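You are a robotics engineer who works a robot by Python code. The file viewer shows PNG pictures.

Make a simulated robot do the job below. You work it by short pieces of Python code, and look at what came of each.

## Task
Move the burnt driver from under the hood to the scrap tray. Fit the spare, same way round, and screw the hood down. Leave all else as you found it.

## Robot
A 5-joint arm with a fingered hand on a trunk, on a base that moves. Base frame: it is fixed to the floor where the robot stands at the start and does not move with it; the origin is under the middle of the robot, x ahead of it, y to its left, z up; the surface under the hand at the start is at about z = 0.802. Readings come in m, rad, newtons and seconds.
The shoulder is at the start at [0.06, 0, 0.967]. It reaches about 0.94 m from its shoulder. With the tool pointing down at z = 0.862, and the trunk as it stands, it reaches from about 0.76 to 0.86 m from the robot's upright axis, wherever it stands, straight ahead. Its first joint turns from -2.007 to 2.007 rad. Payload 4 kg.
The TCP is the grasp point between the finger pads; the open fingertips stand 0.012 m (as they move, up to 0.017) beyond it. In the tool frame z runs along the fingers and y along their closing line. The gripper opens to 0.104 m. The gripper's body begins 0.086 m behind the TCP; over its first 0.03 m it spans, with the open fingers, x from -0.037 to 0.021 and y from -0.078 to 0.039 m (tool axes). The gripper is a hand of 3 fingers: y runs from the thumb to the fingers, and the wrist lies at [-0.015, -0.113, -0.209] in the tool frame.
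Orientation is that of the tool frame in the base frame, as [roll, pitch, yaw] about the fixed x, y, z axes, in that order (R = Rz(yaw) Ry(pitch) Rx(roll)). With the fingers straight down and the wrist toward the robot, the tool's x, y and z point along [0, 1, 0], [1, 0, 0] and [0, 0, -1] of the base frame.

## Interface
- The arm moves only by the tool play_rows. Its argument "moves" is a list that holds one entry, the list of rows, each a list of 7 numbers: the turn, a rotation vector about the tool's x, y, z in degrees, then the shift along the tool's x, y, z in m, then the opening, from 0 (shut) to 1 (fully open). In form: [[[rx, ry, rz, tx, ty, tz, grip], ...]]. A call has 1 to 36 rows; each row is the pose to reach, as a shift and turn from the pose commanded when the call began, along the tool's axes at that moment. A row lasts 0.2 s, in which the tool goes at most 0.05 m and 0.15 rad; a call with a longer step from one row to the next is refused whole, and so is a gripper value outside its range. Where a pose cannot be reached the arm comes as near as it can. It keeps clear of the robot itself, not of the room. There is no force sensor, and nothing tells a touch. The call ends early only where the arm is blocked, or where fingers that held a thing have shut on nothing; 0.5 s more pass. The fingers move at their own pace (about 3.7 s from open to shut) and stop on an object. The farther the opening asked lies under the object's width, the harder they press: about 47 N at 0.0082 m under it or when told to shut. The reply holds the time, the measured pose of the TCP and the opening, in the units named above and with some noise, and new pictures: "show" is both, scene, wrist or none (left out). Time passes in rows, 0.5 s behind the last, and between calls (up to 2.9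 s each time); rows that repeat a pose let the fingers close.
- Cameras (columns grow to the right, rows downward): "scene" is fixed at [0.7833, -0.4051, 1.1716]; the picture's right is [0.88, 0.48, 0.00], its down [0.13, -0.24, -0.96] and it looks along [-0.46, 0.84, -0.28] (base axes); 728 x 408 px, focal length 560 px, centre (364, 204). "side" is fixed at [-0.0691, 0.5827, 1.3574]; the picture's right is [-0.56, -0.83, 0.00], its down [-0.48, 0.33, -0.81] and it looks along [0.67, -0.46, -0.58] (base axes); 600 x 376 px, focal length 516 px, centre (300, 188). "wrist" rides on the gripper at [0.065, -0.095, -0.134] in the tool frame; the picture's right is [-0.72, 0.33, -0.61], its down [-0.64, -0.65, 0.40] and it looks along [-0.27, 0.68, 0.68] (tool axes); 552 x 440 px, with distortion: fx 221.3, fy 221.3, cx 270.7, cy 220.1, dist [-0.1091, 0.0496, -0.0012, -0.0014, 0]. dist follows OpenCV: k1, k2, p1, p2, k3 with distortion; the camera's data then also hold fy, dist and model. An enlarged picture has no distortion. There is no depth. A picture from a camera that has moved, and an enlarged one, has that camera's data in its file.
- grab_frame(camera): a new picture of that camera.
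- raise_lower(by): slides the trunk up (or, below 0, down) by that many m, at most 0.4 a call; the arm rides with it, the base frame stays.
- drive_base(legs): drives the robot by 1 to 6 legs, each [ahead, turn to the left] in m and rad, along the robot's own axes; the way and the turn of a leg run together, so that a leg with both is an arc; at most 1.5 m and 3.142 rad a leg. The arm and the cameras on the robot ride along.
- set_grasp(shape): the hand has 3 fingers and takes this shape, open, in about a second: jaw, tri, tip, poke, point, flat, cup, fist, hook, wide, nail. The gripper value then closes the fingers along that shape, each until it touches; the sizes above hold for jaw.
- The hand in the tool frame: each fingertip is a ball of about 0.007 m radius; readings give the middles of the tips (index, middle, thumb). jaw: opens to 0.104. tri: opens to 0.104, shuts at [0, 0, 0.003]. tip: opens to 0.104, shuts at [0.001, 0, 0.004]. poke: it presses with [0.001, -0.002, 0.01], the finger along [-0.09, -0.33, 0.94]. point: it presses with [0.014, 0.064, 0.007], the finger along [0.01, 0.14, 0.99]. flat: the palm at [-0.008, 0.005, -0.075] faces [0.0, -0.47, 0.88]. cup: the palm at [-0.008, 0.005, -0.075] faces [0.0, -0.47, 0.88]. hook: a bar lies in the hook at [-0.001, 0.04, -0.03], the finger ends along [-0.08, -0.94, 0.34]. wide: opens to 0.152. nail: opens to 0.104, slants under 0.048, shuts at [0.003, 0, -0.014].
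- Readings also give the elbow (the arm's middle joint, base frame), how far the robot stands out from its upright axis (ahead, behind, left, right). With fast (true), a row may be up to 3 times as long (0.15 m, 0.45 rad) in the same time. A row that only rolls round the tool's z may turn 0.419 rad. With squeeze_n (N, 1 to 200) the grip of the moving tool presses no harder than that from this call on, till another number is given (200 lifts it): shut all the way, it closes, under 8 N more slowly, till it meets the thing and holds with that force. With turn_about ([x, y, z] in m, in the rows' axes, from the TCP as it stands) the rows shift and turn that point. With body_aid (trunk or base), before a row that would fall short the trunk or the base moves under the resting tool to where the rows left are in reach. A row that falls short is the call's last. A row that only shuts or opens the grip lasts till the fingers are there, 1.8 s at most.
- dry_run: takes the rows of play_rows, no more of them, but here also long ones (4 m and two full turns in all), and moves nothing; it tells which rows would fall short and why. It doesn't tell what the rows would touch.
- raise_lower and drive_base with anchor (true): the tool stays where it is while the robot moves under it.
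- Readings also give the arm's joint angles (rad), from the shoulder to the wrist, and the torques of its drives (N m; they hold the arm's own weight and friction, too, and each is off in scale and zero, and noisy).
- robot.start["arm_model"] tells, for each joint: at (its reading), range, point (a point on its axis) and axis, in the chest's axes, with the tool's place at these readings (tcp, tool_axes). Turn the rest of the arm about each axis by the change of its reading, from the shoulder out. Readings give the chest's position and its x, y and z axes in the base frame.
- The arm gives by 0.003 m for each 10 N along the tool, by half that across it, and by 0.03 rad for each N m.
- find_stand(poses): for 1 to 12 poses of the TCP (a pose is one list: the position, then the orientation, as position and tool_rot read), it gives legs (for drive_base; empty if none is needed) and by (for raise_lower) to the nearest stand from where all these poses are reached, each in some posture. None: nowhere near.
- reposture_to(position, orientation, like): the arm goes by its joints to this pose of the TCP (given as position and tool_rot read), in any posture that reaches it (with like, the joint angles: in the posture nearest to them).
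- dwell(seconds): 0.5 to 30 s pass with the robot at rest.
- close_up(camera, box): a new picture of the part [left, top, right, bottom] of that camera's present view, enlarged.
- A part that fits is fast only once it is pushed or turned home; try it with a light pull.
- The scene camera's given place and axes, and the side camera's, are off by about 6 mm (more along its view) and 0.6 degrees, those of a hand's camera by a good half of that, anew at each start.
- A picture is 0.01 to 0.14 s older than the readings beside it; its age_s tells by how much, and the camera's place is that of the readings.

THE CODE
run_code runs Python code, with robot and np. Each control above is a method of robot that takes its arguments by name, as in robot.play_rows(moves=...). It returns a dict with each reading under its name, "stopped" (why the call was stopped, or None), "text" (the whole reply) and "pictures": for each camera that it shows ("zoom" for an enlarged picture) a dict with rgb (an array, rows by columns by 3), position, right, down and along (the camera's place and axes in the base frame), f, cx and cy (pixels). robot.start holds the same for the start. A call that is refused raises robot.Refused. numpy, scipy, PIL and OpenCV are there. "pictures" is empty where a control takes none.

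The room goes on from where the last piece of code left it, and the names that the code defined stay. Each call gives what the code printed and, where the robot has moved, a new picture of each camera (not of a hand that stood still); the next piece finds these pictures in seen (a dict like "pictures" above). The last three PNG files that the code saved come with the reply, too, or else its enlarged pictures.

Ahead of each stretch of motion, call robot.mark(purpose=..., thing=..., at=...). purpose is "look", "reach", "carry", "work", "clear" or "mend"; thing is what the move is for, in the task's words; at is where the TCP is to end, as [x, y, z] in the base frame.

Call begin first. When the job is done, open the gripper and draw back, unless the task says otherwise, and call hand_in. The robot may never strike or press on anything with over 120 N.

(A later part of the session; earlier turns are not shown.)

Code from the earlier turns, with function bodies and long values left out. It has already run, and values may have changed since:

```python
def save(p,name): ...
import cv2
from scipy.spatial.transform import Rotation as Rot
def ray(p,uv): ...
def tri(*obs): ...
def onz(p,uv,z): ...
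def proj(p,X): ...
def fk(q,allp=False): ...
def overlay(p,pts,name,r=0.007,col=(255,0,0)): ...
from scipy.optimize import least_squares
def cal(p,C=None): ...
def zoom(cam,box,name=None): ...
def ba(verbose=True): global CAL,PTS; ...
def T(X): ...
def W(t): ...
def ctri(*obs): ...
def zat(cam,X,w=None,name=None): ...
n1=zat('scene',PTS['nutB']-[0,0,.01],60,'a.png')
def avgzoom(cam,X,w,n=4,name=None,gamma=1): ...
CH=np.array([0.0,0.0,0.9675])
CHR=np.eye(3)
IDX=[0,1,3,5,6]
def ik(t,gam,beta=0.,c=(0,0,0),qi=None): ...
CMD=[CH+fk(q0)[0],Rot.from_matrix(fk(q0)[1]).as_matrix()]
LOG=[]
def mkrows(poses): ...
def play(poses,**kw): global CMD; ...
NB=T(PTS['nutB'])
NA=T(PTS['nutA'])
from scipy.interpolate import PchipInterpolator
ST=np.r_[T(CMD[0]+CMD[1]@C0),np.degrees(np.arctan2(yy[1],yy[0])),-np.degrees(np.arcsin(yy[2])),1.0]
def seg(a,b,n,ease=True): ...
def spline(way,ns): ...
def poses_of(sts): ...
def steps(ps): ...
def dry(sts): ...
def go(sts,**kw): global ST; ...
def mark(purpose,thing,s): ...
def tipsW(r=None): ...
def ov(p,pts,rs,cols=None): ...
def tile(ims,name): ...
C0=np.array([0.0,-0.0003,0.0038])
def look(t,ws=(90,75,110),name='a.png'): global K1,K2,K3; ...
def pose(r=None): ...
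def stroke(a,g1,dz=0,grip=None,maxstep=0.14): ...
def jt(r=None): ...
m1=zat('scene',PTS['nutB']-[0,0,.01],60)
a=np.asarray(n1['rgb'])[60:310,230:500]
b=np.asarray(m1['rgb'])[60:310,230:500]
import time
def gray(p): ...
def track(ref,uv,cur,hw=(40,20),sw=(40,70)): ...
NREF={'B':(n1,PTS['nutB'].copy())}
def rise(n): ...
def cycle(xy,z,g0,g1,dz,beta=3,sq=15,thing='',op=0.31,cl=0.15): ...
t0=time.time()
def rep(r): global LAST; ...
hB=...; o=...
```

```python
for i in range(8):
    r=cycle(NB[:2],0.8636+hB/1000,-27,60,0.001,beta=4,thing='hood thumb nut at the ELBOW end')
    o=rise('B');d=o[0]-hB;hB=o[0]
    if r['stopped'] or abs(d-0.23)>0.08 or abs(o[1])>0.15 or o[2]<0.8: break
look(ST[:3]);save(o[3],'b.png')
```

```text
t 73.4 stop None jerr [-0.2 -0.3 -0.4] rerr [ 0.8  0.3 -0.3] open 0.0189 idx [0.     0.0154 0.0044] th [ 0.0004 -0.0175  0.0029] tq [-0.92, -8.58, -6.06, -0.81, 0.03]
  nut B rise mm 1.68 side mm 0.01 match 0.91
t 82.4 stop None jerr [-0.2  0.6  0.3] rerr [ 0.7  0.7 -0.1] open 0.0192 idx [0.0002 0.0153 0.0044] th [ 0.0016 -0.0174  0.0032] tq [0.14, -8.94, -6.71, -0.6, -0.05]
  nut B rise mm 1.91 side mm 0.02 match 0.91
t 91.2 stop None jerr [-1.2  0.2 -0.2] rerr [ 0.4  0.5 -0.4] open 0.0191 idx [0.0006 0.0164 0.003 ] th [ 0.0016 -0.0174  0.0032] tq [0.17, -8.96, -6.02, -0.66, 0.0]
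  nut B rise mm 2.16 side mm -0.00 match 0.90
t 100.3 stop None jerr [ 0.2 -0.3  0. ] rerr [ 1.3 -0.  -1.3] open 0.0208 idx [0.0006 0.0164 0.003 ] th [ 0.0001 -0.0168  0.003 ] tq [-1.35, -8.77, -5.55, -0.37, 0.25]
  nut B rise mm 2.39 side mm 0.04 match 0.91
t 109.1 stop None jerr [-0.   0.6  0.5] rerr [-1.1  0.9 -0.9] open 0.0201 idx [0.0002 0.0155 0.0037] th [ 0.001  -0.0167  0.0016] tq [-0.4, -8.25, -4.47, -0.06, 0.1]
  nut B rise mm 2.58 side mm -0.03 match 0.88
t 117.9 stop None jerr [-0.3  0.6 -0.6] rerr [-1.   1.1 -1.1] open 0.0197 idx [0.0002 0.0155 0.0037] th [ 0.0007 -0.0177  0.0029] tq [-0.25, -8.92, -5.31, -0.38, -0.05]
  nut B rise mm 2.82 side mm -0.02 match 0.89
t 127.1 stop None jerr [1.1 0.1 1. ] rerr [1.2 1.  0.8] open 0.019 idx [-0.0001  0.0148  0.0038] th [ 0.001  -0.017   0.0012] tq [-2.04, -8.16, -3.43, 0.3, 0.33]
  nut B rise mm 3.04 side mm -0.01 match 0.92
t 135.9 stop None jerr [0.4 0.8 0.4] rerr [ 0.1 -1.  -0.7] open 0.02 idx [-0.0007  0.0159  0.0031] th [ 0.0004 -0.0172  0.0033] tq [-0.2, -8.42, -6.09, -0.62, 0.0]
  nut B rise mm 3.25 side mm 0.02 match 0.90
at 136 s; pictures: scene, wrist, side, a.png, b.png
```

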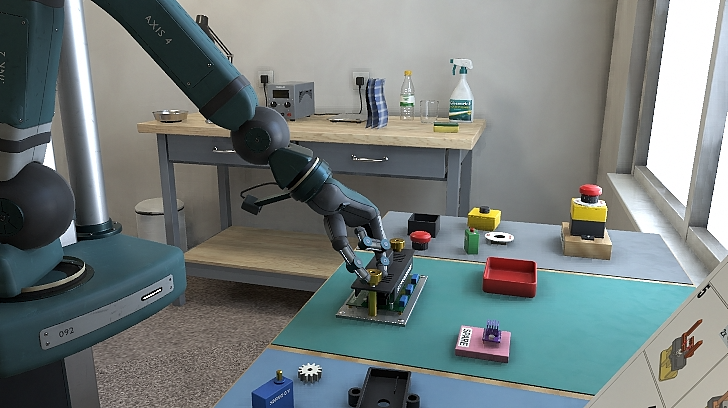

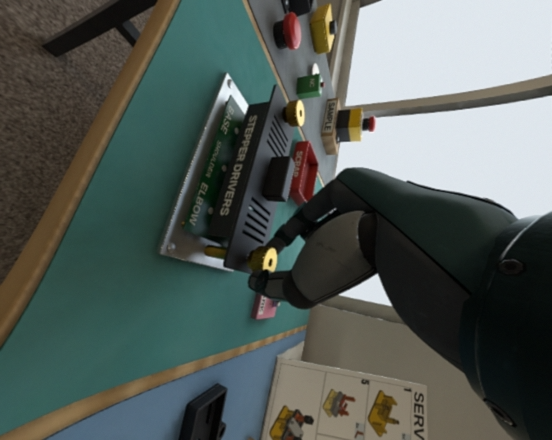

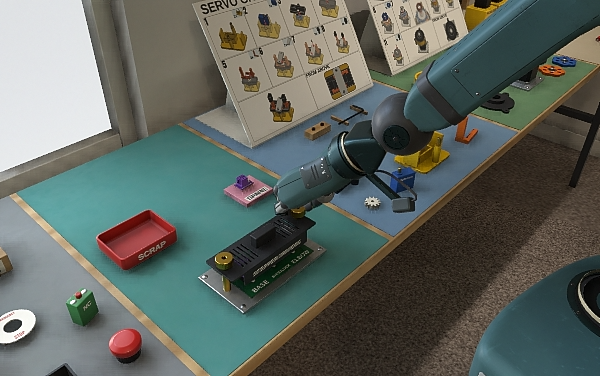

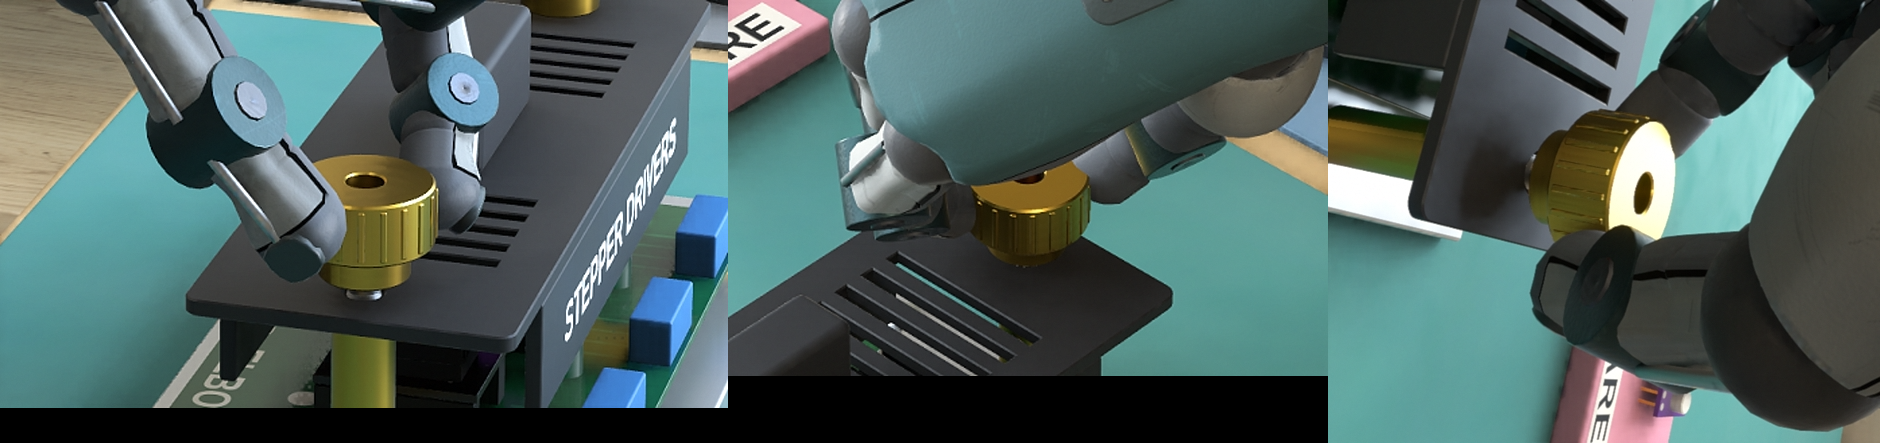

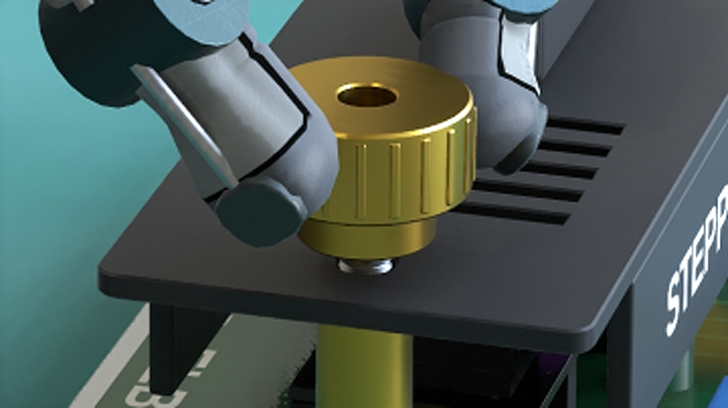

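```python
for i in range(9):
    r=cycle(NB[:2],0.8636+hB/1000,-27,60,0.001,beta=4,thing='hood thumb nut at the ELBOW end')
    o=rise('B');d=o[0]-hB;hB=o[0]
    if r['stopped'] or abs(d-0.23)>0.08 or abs(o[1])>0.15 or o[2]<0.8: break
look(ST[:3]);save(o[3],'b.png')
```

```text
t 145.0 stop None jerr [-0.1  0.6 -0.9] rerr [ 0.1 -0.8 -0.8] open 0.02 idx [0.0011 0.015  0.0031] th [ 0.0014 -0.0179  0.0035] tq [0.95, -8.59, -5.72, -0.4, 0.08]
  nut B rise mm 3.49 side mm 0.02 match 0.89
t 153.9 stop None jerr [-0.4  0.7 -0. ] rerr [ 0.2  0.3 -0.9] open 0.0201 idx [0.0018 0.0152 0.0037] th [ 0.0014 -0.0179  0.0035] tq [0.41, -8.75, -5.24, -0.45, -0.03]
  nut B rise mm 3.73 side mm 0.02 match 0.90
t 163.1 stop None jerr [-0.1  0.6  0.3] rerr [ 0.7  1.1 -1.7] open 0.0211 idx [0.002  0.0155 0.003 ] th [-0.0012 -0.0168  0.0021] tq [-1.55, -7.56, -3.94, 0.05, 0.15]
  nut B rise mm 5.00 side mm -0.42 match 0.73
at 163 s; pictures: scene, wrist, side, a.png, b.png
```

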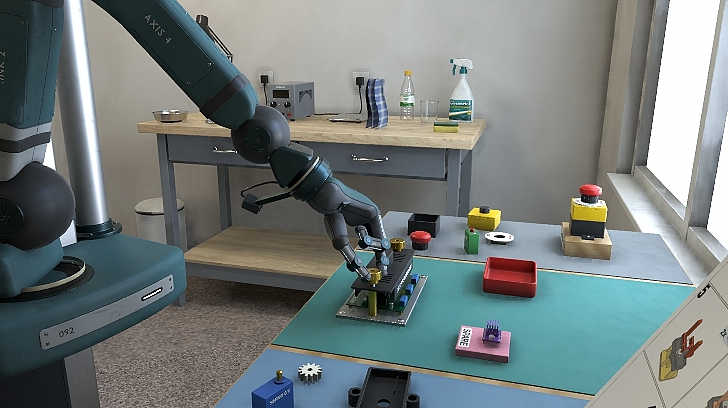

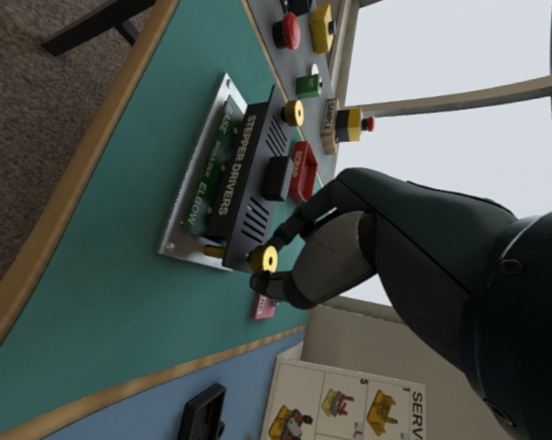

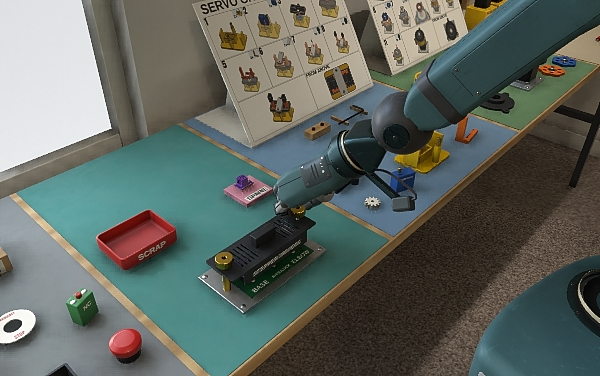

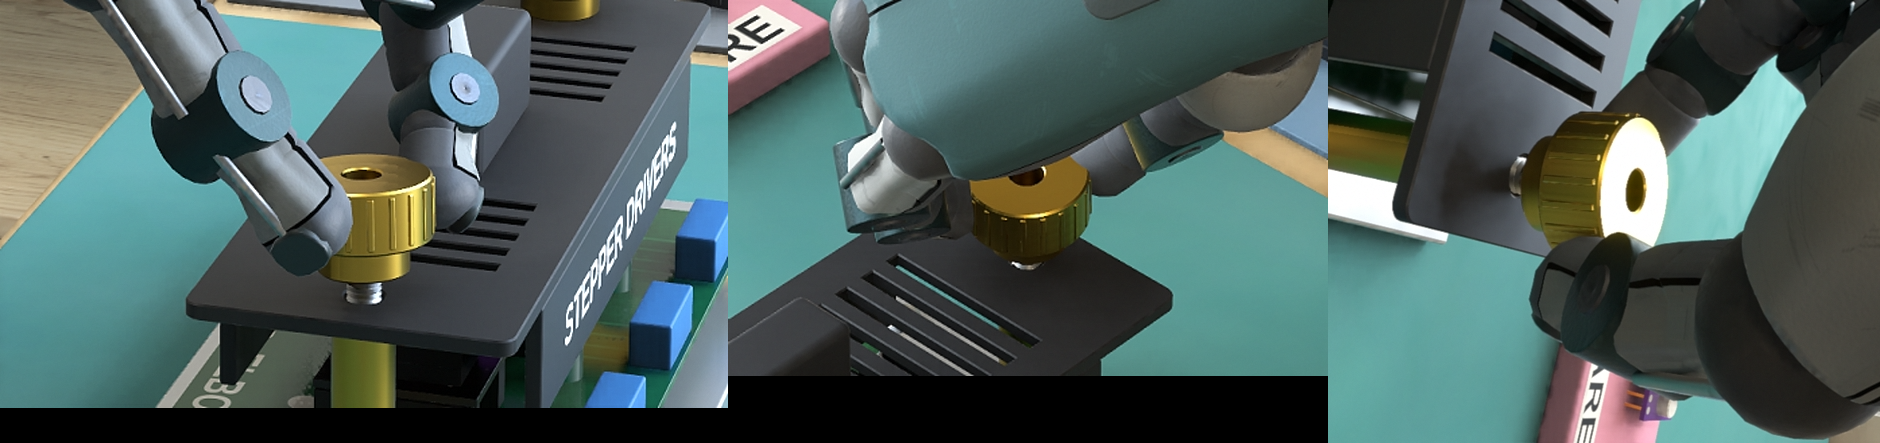

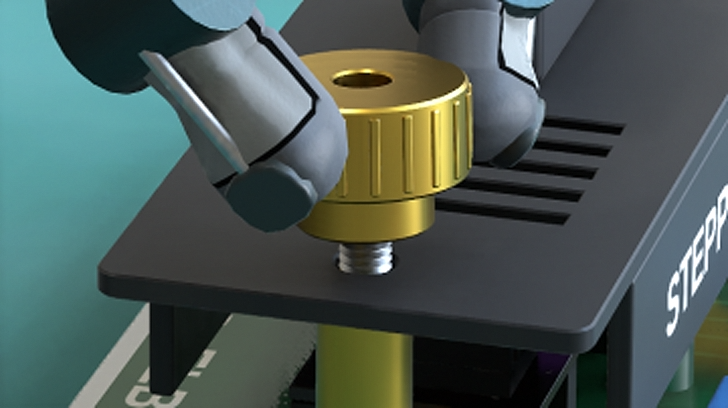

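```python
from scipy.optimize import brentq
def same_tilt(t,ref):
    q=ik(ref[:3],ref[3],ref[4],C0)[2]
    sh=T(CH+CHR@[0.06,0,0]);az=lambda x:np.degrees(np.arctan2(x[1]-sh[1],x[0]-sh[0]))
    g=ref[3]+az(t)-az(ref)
    for i in range(4):
        e=ik(t,g,ref[4],C0,q)[2][6]-q[6];de=(ik(t,g+.01,ref[4],C0,q)[2][6]-q[6]-e)/.01;g-=e/de
    return np.r_[t,g,ref[4],ref[5]]
up=ST.copy();up[2]+=0.012
lev=up.copy();lev[3]-=4
PB=same_tilt([0.57,0.05,0.822],lev);print(PB)
mark('carry','hood thumb nut at the ELBOW end',np.r_[PB[:2],0.813,PB[3:]])
go(seg(ST,up,4));o=rise('B');look(ST[:3]-[0,0,.006])
```

```text
[ 0.57    0.05    0.822  45.2162  4.      0.15  ]
t 164.3 stop None jerr [-0.8  0.5  0.1] rerr [-1.6 -0.5 -0.5] open 0.0205 idx [0.0006 0.0148 0.0027] th [-0.0003 -0.0186  0.0032] tq [-0.4, -8.54, -6.17, -0.64, 0.16]
  nut B rise mm -3.13 side mm 2.48 match 0.42
at 164 s; pictures: scene, wrist, side, a.png
```

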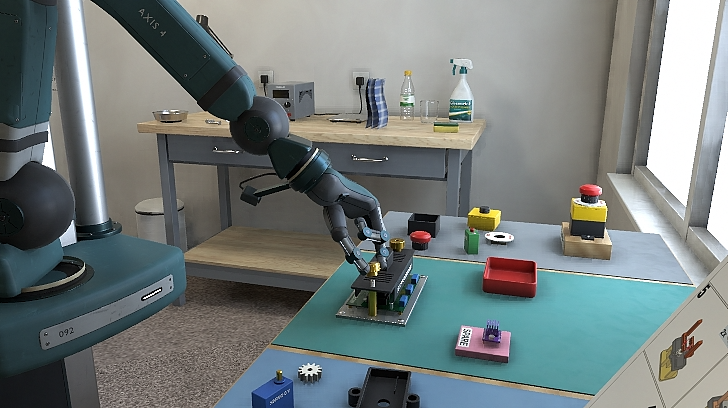

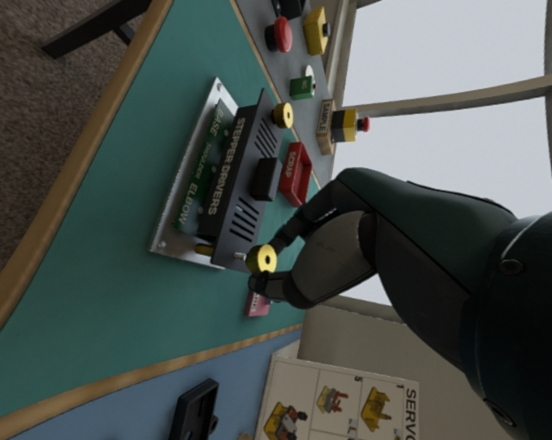

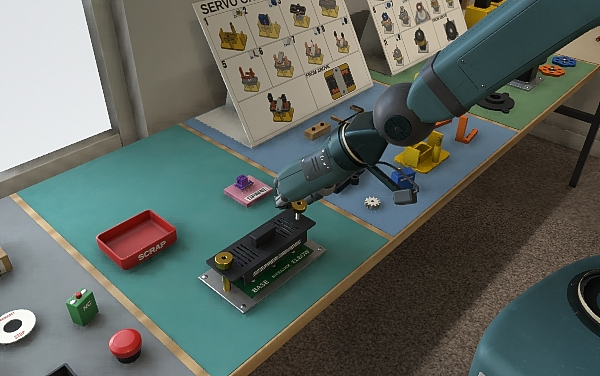

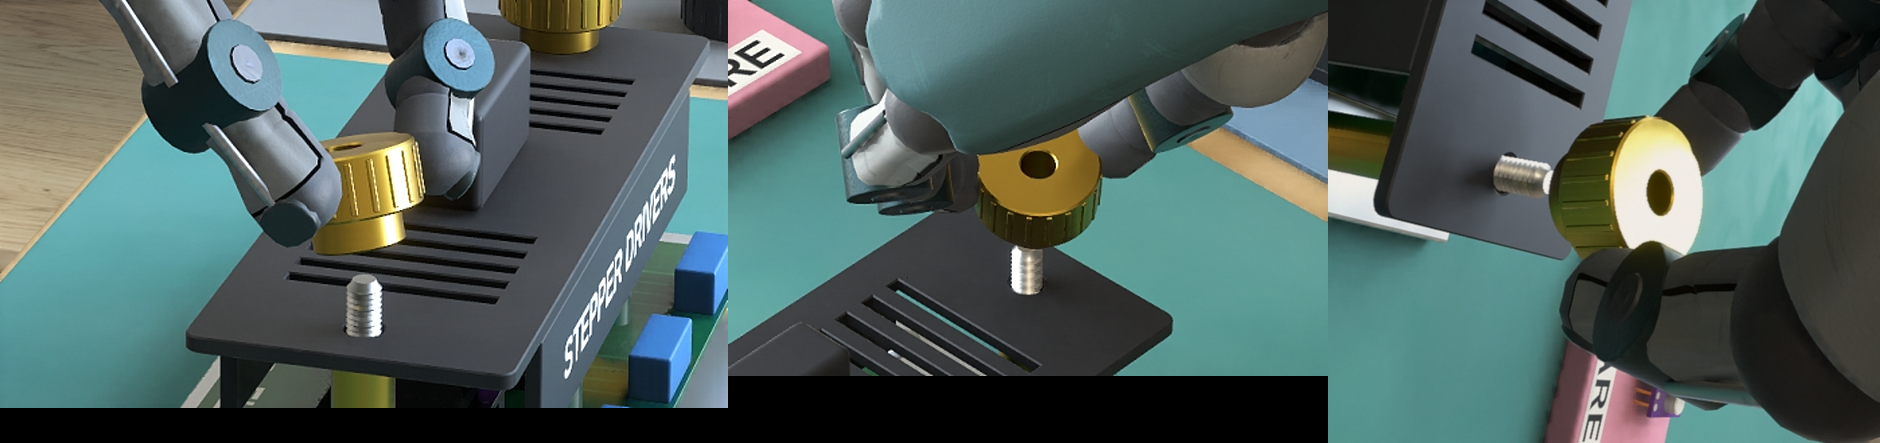

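```python
def level(t,ax_tool,g0,b0=3):
    def f(x): return (ik(t,x[0],x[1],C0)[1]@ax_tool)[:2]
    s=least_squares(f,[g0,b0],diff_step=1e-4);return s.x
top,e=ctri((K1,(345,146)),(K2,(310,163)));print(T(top),e,ST)
studB,e=ctri((K1,(364,279)),(K2,(299,243)));print('stud',T(studB),e)
ax=W([np.tan(np.radians(-11.3)),np.tan(np.radians(7.3)),1]);ax/=np.linalg.norm(ax)
axt=CMD[1].T@ax;topt=CMD[1].T@(top-CMD[0]);print(axt,topt)
gb=level([0.57,0.05,0.82],axt,38);print(gb)
p,R,_=ik([0.57,0.05,0.82],*gb,C0);print('top at',T(p+R@topt))
PB=np.r_[0.57,0.05,0.819,gb,0.15]
go(spline([ST,np.r_[0.535,0.08,0.884,gb[0]+6,gb[1],.15],np.r_[0.568,0.052,0.85,gb,.15],PB],[5,4,4]));look(ST[:3])
```

```text
[0.4889 0.1262 0.8836] [0.0001, 0.0001] [ 0.493   0.1244  0.8803 60.      4.      0.15  ]
stud [0.4933 0.1243 0.8607] [0.0001, 0.0001]
[-0.3734 -0.0572 -0.9259] [ 0.0018 -0.001  -0.0014]
[36.317   3.2771]
top at [0.5675 0.0526 0.8242]
t 167.3 stop None jerr [0.3 0.6 0.1] rerr [0.9 0.1 0.3] open 0.0206 idx [0.0006 0.0148 0.0027] th [-0.0003 -0.0186  0.0032] tq [-0.57, -12.77, -5.82, -0.61, 0.13]
at 167 s; pictures: scene, wrist, side, a.png
```

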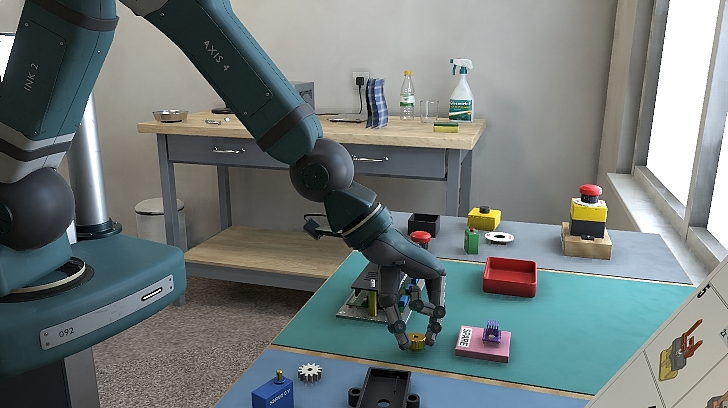

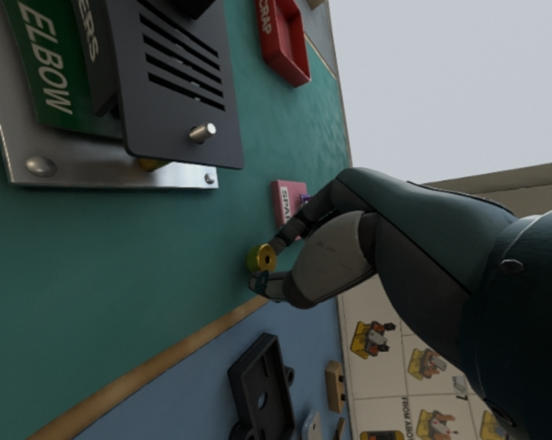

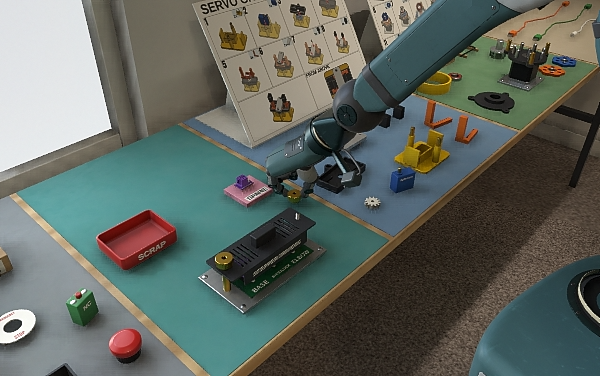

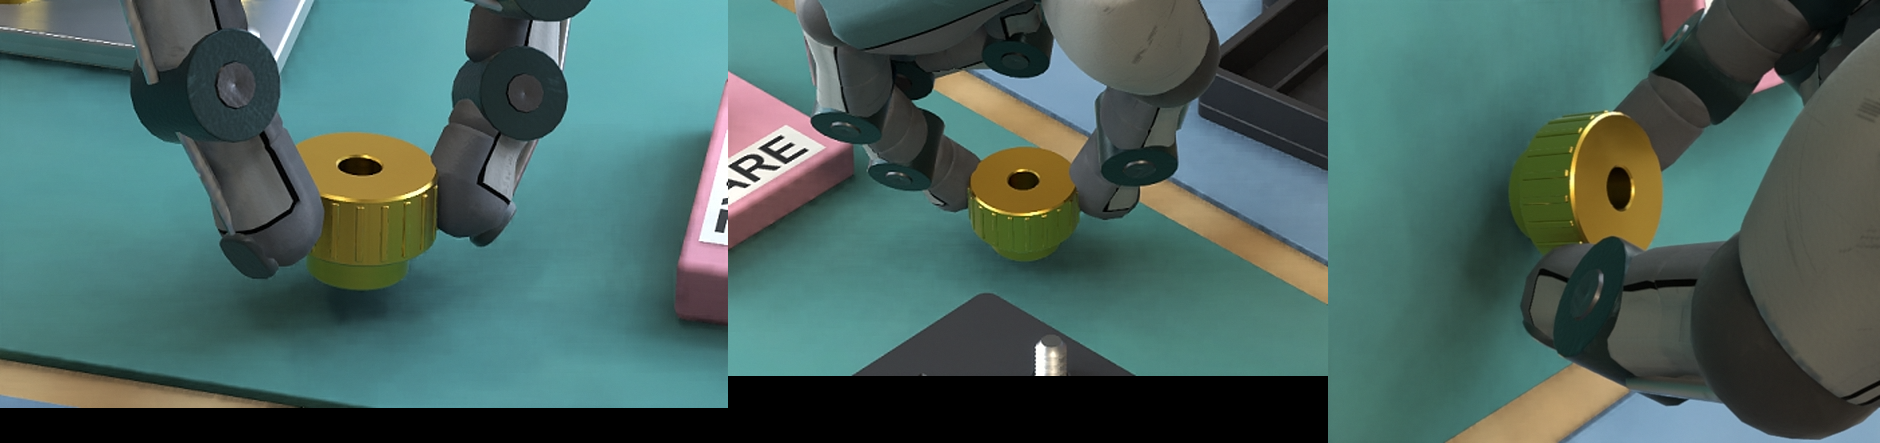

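```python
top,e=ctri((K1,(358,166)),(K2,(295,180)));print(T(top),e)
dn=ST.copy();dn[2]-=top[2]-0.8187
op=dn.copy();op[5]=0.33
go(seg(ST,dn,3)+[dn])
mark('clear','hood thumb nut at the ELBOW end',op)
PB=dn.copy()
gA=np.r_[NA[:2]+[0.0002,0],0.8638,-11,3.5,0.33]
preA=gA.copy();preA[2]=0.878
path=spline([op,op+[0,0,0.03,0,0,0],np.r_[0.555,0.09,0.895,28,3.5,.33],np.r_[0.505,0.24,0.902,-5,3.5,.33],preA],[3,4,6,4])
go([op])
mark('reach','hood thumb nut at the BASE end',gA)
go(path);look(ST[:3]-[0,0,.008])
b1=zat('scene',W(PB[:3]),60);b2=zat('side',W(PB[:3]),60);tile([b1['rgb'],b2['rgb']],'b.png')
```

```text
[0.5684 0.0531 0.8236] [0.0001, 0.0001]
t 168.1 stop None jerr [0.1 0.6 0.8] rerr [0.3 0.8 0.9] open 0.0211 idx [0.0006 0.0148 0.0027] th [-0.0001 -0.0169  0.0022] tq [-0.71, -12.5, -5.51, -0.5, 0.15]
t 169.4 stop None jerr [0.1 0.6 0.8] rerr [0.2 0.9 0.9] open 0.0372 idx [-0.0006  0.0243  0.0033] th [ 0.0008 -0.0249  0.0031] tq [-0.54, -12.49, -5.78, -0.53, 0.13]
Traceback (most recent call last):
  File "code24", line 13, in <module>
    go(path);look(ST[:3]-[0,0,.008])
    ~~^^^^^^
  File "code12", line 27, in go
    r=play(ps,**kw);ST=np.array(sts[-1]);return r
  File "code11", line 30, in play
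    r=robot.play_rows(moves=[mkrows(poses)],**kw)
Refused: row 9 steps farther than a row can; nothing moved
at 169 s; pictures: scene, wrist, side
```

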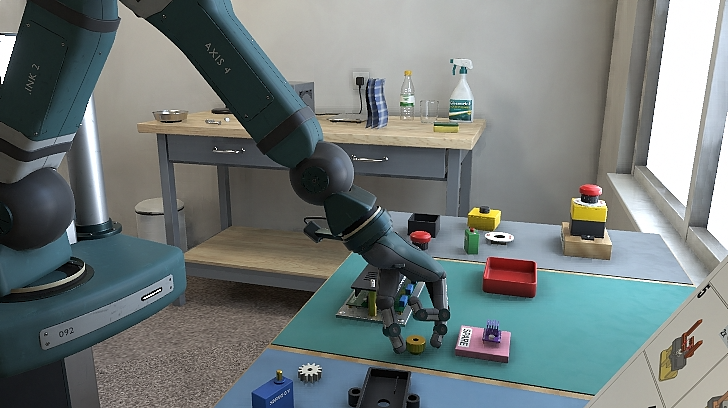

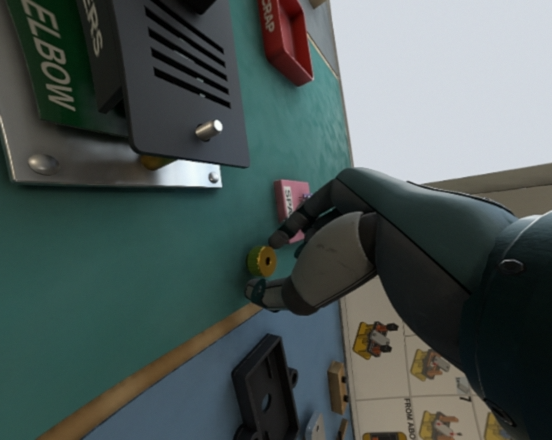

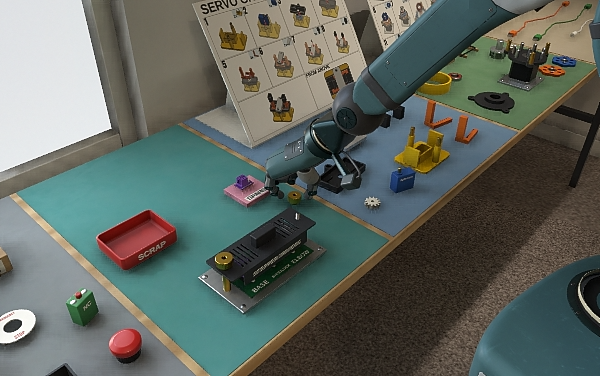

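```python
def route(way,vmax=0.032,wmax=0.135,v0=0.007,v1=0.006,acc=0.008):
    way=np.array(way,float)
    d=np.maximum(np.linalg.norm(np.diff(way[:,:3],axis=0),axis=1),np.abs(np.diff(way[:,3]))*0.003)+1e-4
    ts=np.r_[0,np.cumsum(d)];f=PchipInterpolator(ts,way);tt=np.linspace(0,ts[-1],80);ps=poses_of(f(tt))
    dl=[max(np.linalg.norm(x[0]-y[0]),Rot.from_matrix(x[1].T@y[1]).magnitude()*vmax/wmax) for x,y in zip(ps,ps[1:])]
    L=np.r_[0,np.cumsum(dl)];Lm=(L[1:]+L[:-1])/2
    v=np.minimum(vmax,np.minimum(np.sqrt(v0**2+2*acc*Lm),np.sqrt(v1**2+2*acc*(L[-1]-Lm))))
    tm=np.r_[0,np.cumsum(np.array(dl)/v)];n=int(np.ceil(tm[-1]))
    return list(f(np.interp(np.arange(1,n+1)/n*tm[-1],tm,tt)))
path=route([op,op+[0,0,0.03,0,0,0],np.r_[0.555,0.09,0.895,28,3.5,.33],np.r_[0.505,0.24,0.902,-5,3.5,.33],preA],v0=.003,v1=.002);print(len(path),steps(poses_of(path)))
go(path);look(ST[:3]-[0,0,.008])
b1=zat('scene',W(PB[:3]),60);b2=zat('side',W(PB[:3]),60);tile([b1['rgb'],b2['rgb']],'b.png')
print([proj(cal(k),PTS['nutA']) for k in(K1,K2,K3)])
```

```text
15 (np.float64(0.02953739673886049), 0.13177892457242588)
t 172.9 stop None jerr [-0.5  1.1 -0.1] rerr [ 0.7  1.2 -0.5] open 0.0375 idx [-0.0006  0.0243  0.0033] th [ 0.0008 -0.0249  0.0031] tq [-0.68, -10.91, -5.69, -0.7, 0.16]
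[array([363.1512, 211.0526]), array([301.1563, 195.5539]), array([276.0473, 221.9704])]
at 173 s; pictures: scene, wrist, side, a.png, b.png
```

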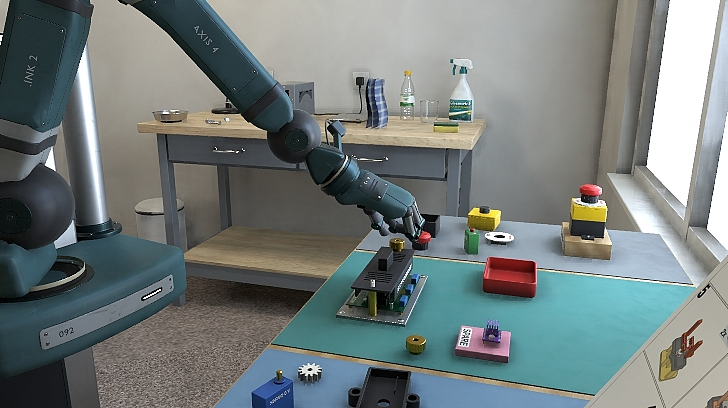

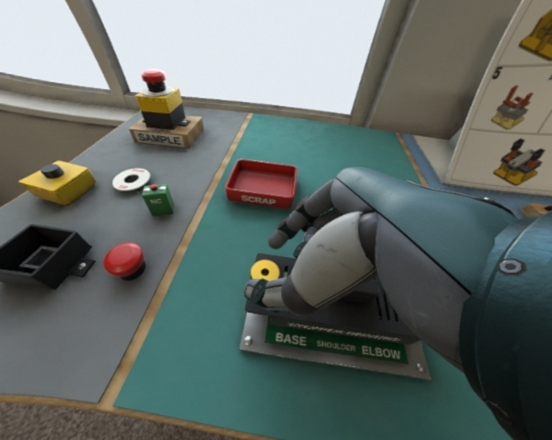

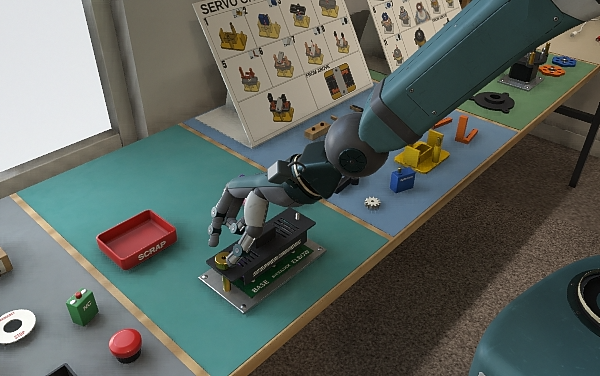

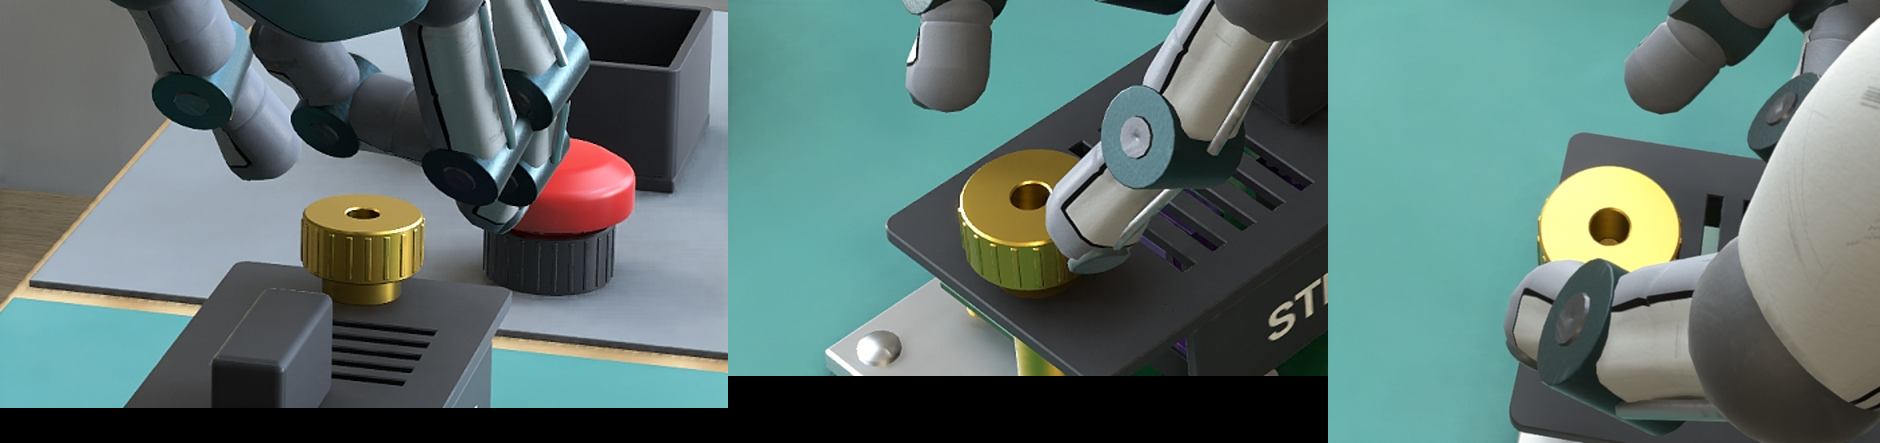

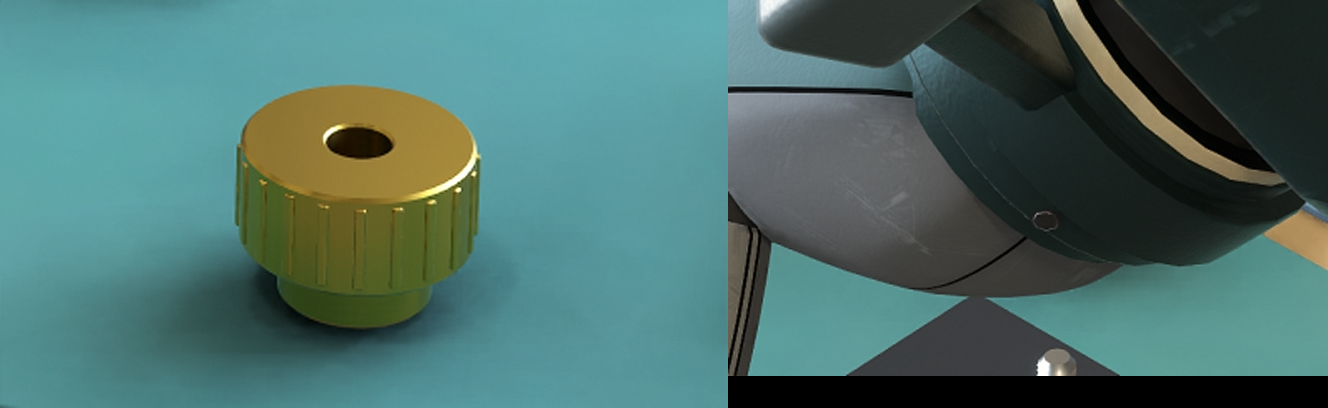

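```python
TH='hood thumb nut at the BASE end'
xyA=np.array([0.4932,0.2722]);gA[:2]=xyA
c=np.r_[gA[:5],0.15]
go(seg(ST,gA,3)+[c],squeeze_n=15)
fw=stroke(c,76,0.0007);mark('work',TH,fw[-1]);r=go(fw)
o=rise('A');hA=o[0]
if not r['stopped'] and 0.1<hA<0.3:
    for i in range(3):
        r=cycle(xyA,0.8636+hA/1000,-12,77,0.001,beta=4,thing=TH)
        o=rise('A');d=o[0]-hA;hA=o[0]
        if r['stopped'] or abs(d-0.23)>0.09 or abs(o[1])>0.15 or o[2]<0.75: break
look(ST[:3]);save(o[3],'b.png')
```

```text
t 175.6 stop None jerr [0.1 0.7 0. ] rerr [ 0.2  0.6 -2.3] open 0.0206 idx [0.0008 0.0128 0.0032] th [-0.0002 -0.02    0.0028] tq [0.34, -11.3, -6.48, -0.9, 0.18]
t 179.2 stop None jerr [0.7 0.9 0.5] rerr [ 1.1  2.4 -1.3] open 0.0187 idx [0.0009 0.0156 0.0047] th [-0.001  -0.0175  0.0025] tq [-2.18, -10.42, -3.65, 0.35, 0.28]
  nut A rise mm -9.87 side mm -2.40 match 0.30
at 179 s; pictures: scene, wrist, side, a.png, b.png
```

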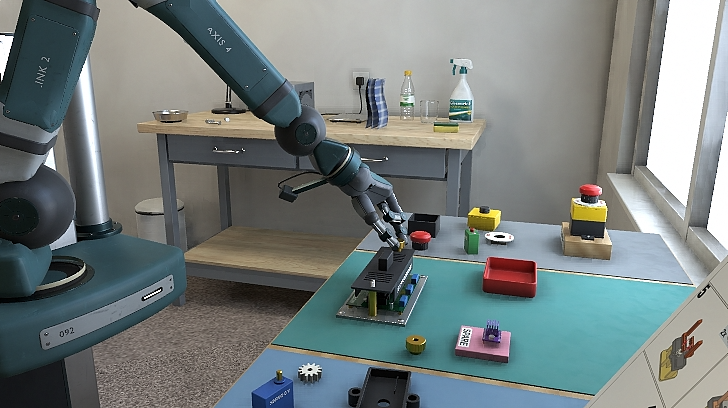

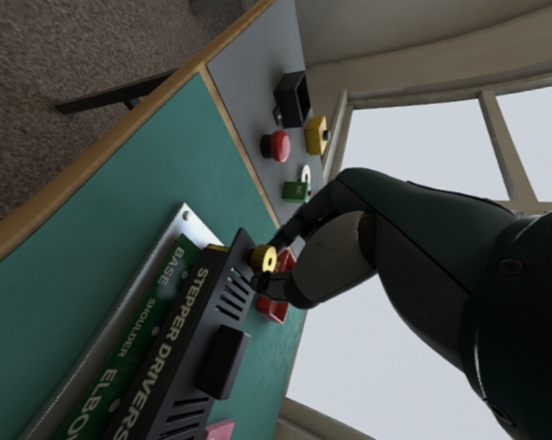

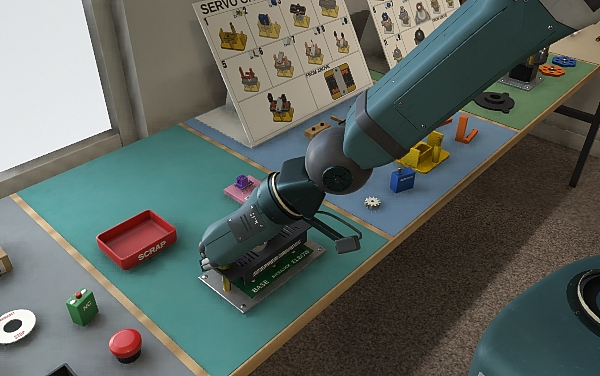

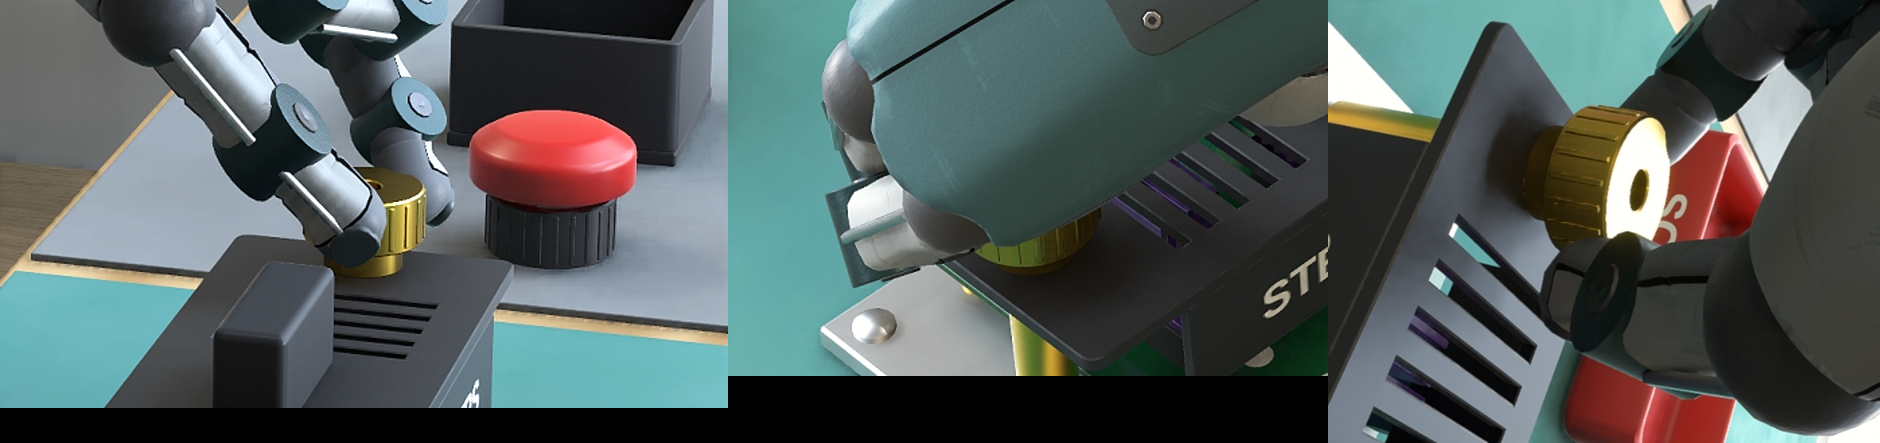

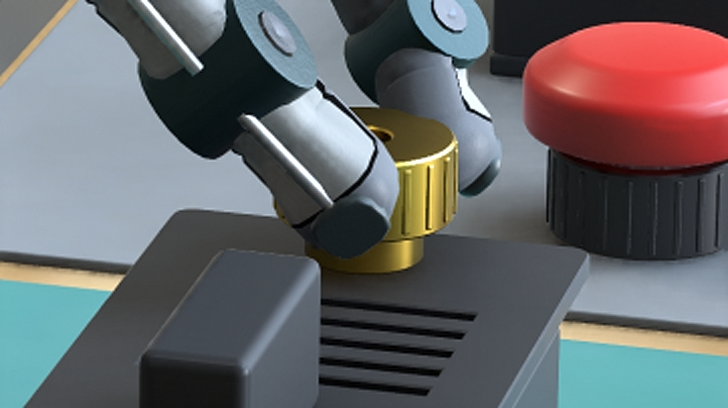

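```python
def yel(p):
    a=np.asarray(p['rgb']).astype(float);return (a[...,0]+a[...,1])/2-a[...,2]
def collar(p,x0=372,x1=400):
    Y=yel(p);ys=[]
    for x in range(x0,x1):
        col=Y[150:300,x];i=np.where(col>30)[0].max();hi=np.median(col[i-8:i-3]);lo=np.median(col[i+4:i+8]);th=(hi+lo)/2
        j=i-8+np.where(col[i-8:i+6]>th)[0].max();ys.append(150+j+(col[j]-th)/(col[j]-col[j+1]))
    y=np.mean(ys);row=Y[int(y)-22:int(y)-14,380:450].mean(0);th=row[20:35].mean()/2;j=np.where(row>th)[0].max()
    return y,380+j+((row[j]-th)/(row[j]-row[j+1]) if j<69 else 0)
cA0=collar(NREF['A'][0]);print(cA0,collar(o[3]))
def riseA():
    ref,X=NREF['A'];cur=zat('scene',X-[0,0,.01],60);c=cal(ref);uv=proj(c,X)
    k=(proj(c,X+[0,0,.001])-uv)[1];kx=(proj(c,X+0.001*c['right'])-uv)[0];y,x=collar(cur)
    print('  nut A rise %.2f side %.2f'%((y-cA0[0])/k,(x-cA0[1])/kx));return (y-cA0[0])/k,(x-cA0[1])/kx,1,cur
o=riseA();hA=o[0]
if 0.08<hA<0.35:
    for i in range(6):
        r=cycle(xyA,0.8636+hA/1000,-12,77,0.001,beta=4,thing=TH)
        o=riseA();d=o[0]-hA;hA=o[0]
        if r['stopped'] or abs(d-0.23)>0.12 or abs(o[1])>0.3: break
look(ST[:3]);tile([NREF['A'][0]['rgb'],o[3]['rgb']],'b.png')
```

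```text
(np.float64(273.18208547542207), np.float64(416.0471264367816)) (np.float64(271.7920454940391), np.float64(416.14959349593494))
  nut A rise 0.19 side -0.01
t 188.0 stop None jerr [-0.1  1.2 -0.3] rerr [-0.4  2.5 -0.4] open 0.0206 idx [0.0009 0.0156 0.0047] th [ 0.     -0.0176  0.0023] tq [-0.21, -10.87, -5.14, -0.24, 0.06]
  nut A rise 0.39 side 0.06
t 196.8 stop None jerr [-1.   0.7 -0.2] rerr [-1.   2.4 -0.2] open 0.0196 idx [0.0003 0.0163 0.0038] th [ 0.0005 -0.0173  0.0029] tq [-1.04, -10.63, -5.15, -0.5, 0.06]
  nut A rise 0.63 side 0.08
t 205.8 stop None jerr [0.6 0.3 0.1] rerr [ 2.6  0.5 -0.5] open 0.0193 idx [0.0003 0.0163 0.0038] th [-0.0008 -0.0158  0.003 ] tq [-2.07, -10.64, -4.36, 0.15, 0.31]
  nut A rise 0.85 side 0.13
t 214.7 stop None jerr [0.3 0.3 0.2] rerr [ 2.8  0.6 -0.3] open 0.0201 idx [0.0008 0.0145 0.0038] th [-0.0008 -0.0172  0.0023] tq [-1.26, -10.38, -4.26, 0.12, 0.25]
  nut A rise 1.03 side 0.13
t 223.7 stop None jerr [1.4 0.5 0.6] rerr [ 0.6  1.2 -0.7] open 0.0211 idx [0.0009 0.0157 0.003 ] th [ 0.0007 -0.0173  0.0016] tq [-2.82, -11.29, -4.36, -0.11, 0.26]
  nut A rise 1.26 side 0.15
t 232.4 stop None jerr [-1.   0.7 -1.1] rerr [-0.4  0.8 -0.8] open 0.0205 idx [-0.0002  0.0153  0.0042] th [ 0.0007 -0.0173  0.0016] tq [-0.43, -10.36, -4.82, -0.24, 0.04]
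  nut A rise 1.46 side 0.15
at 232 s; pictures: scene, wrist, side, a.png, b.png
```

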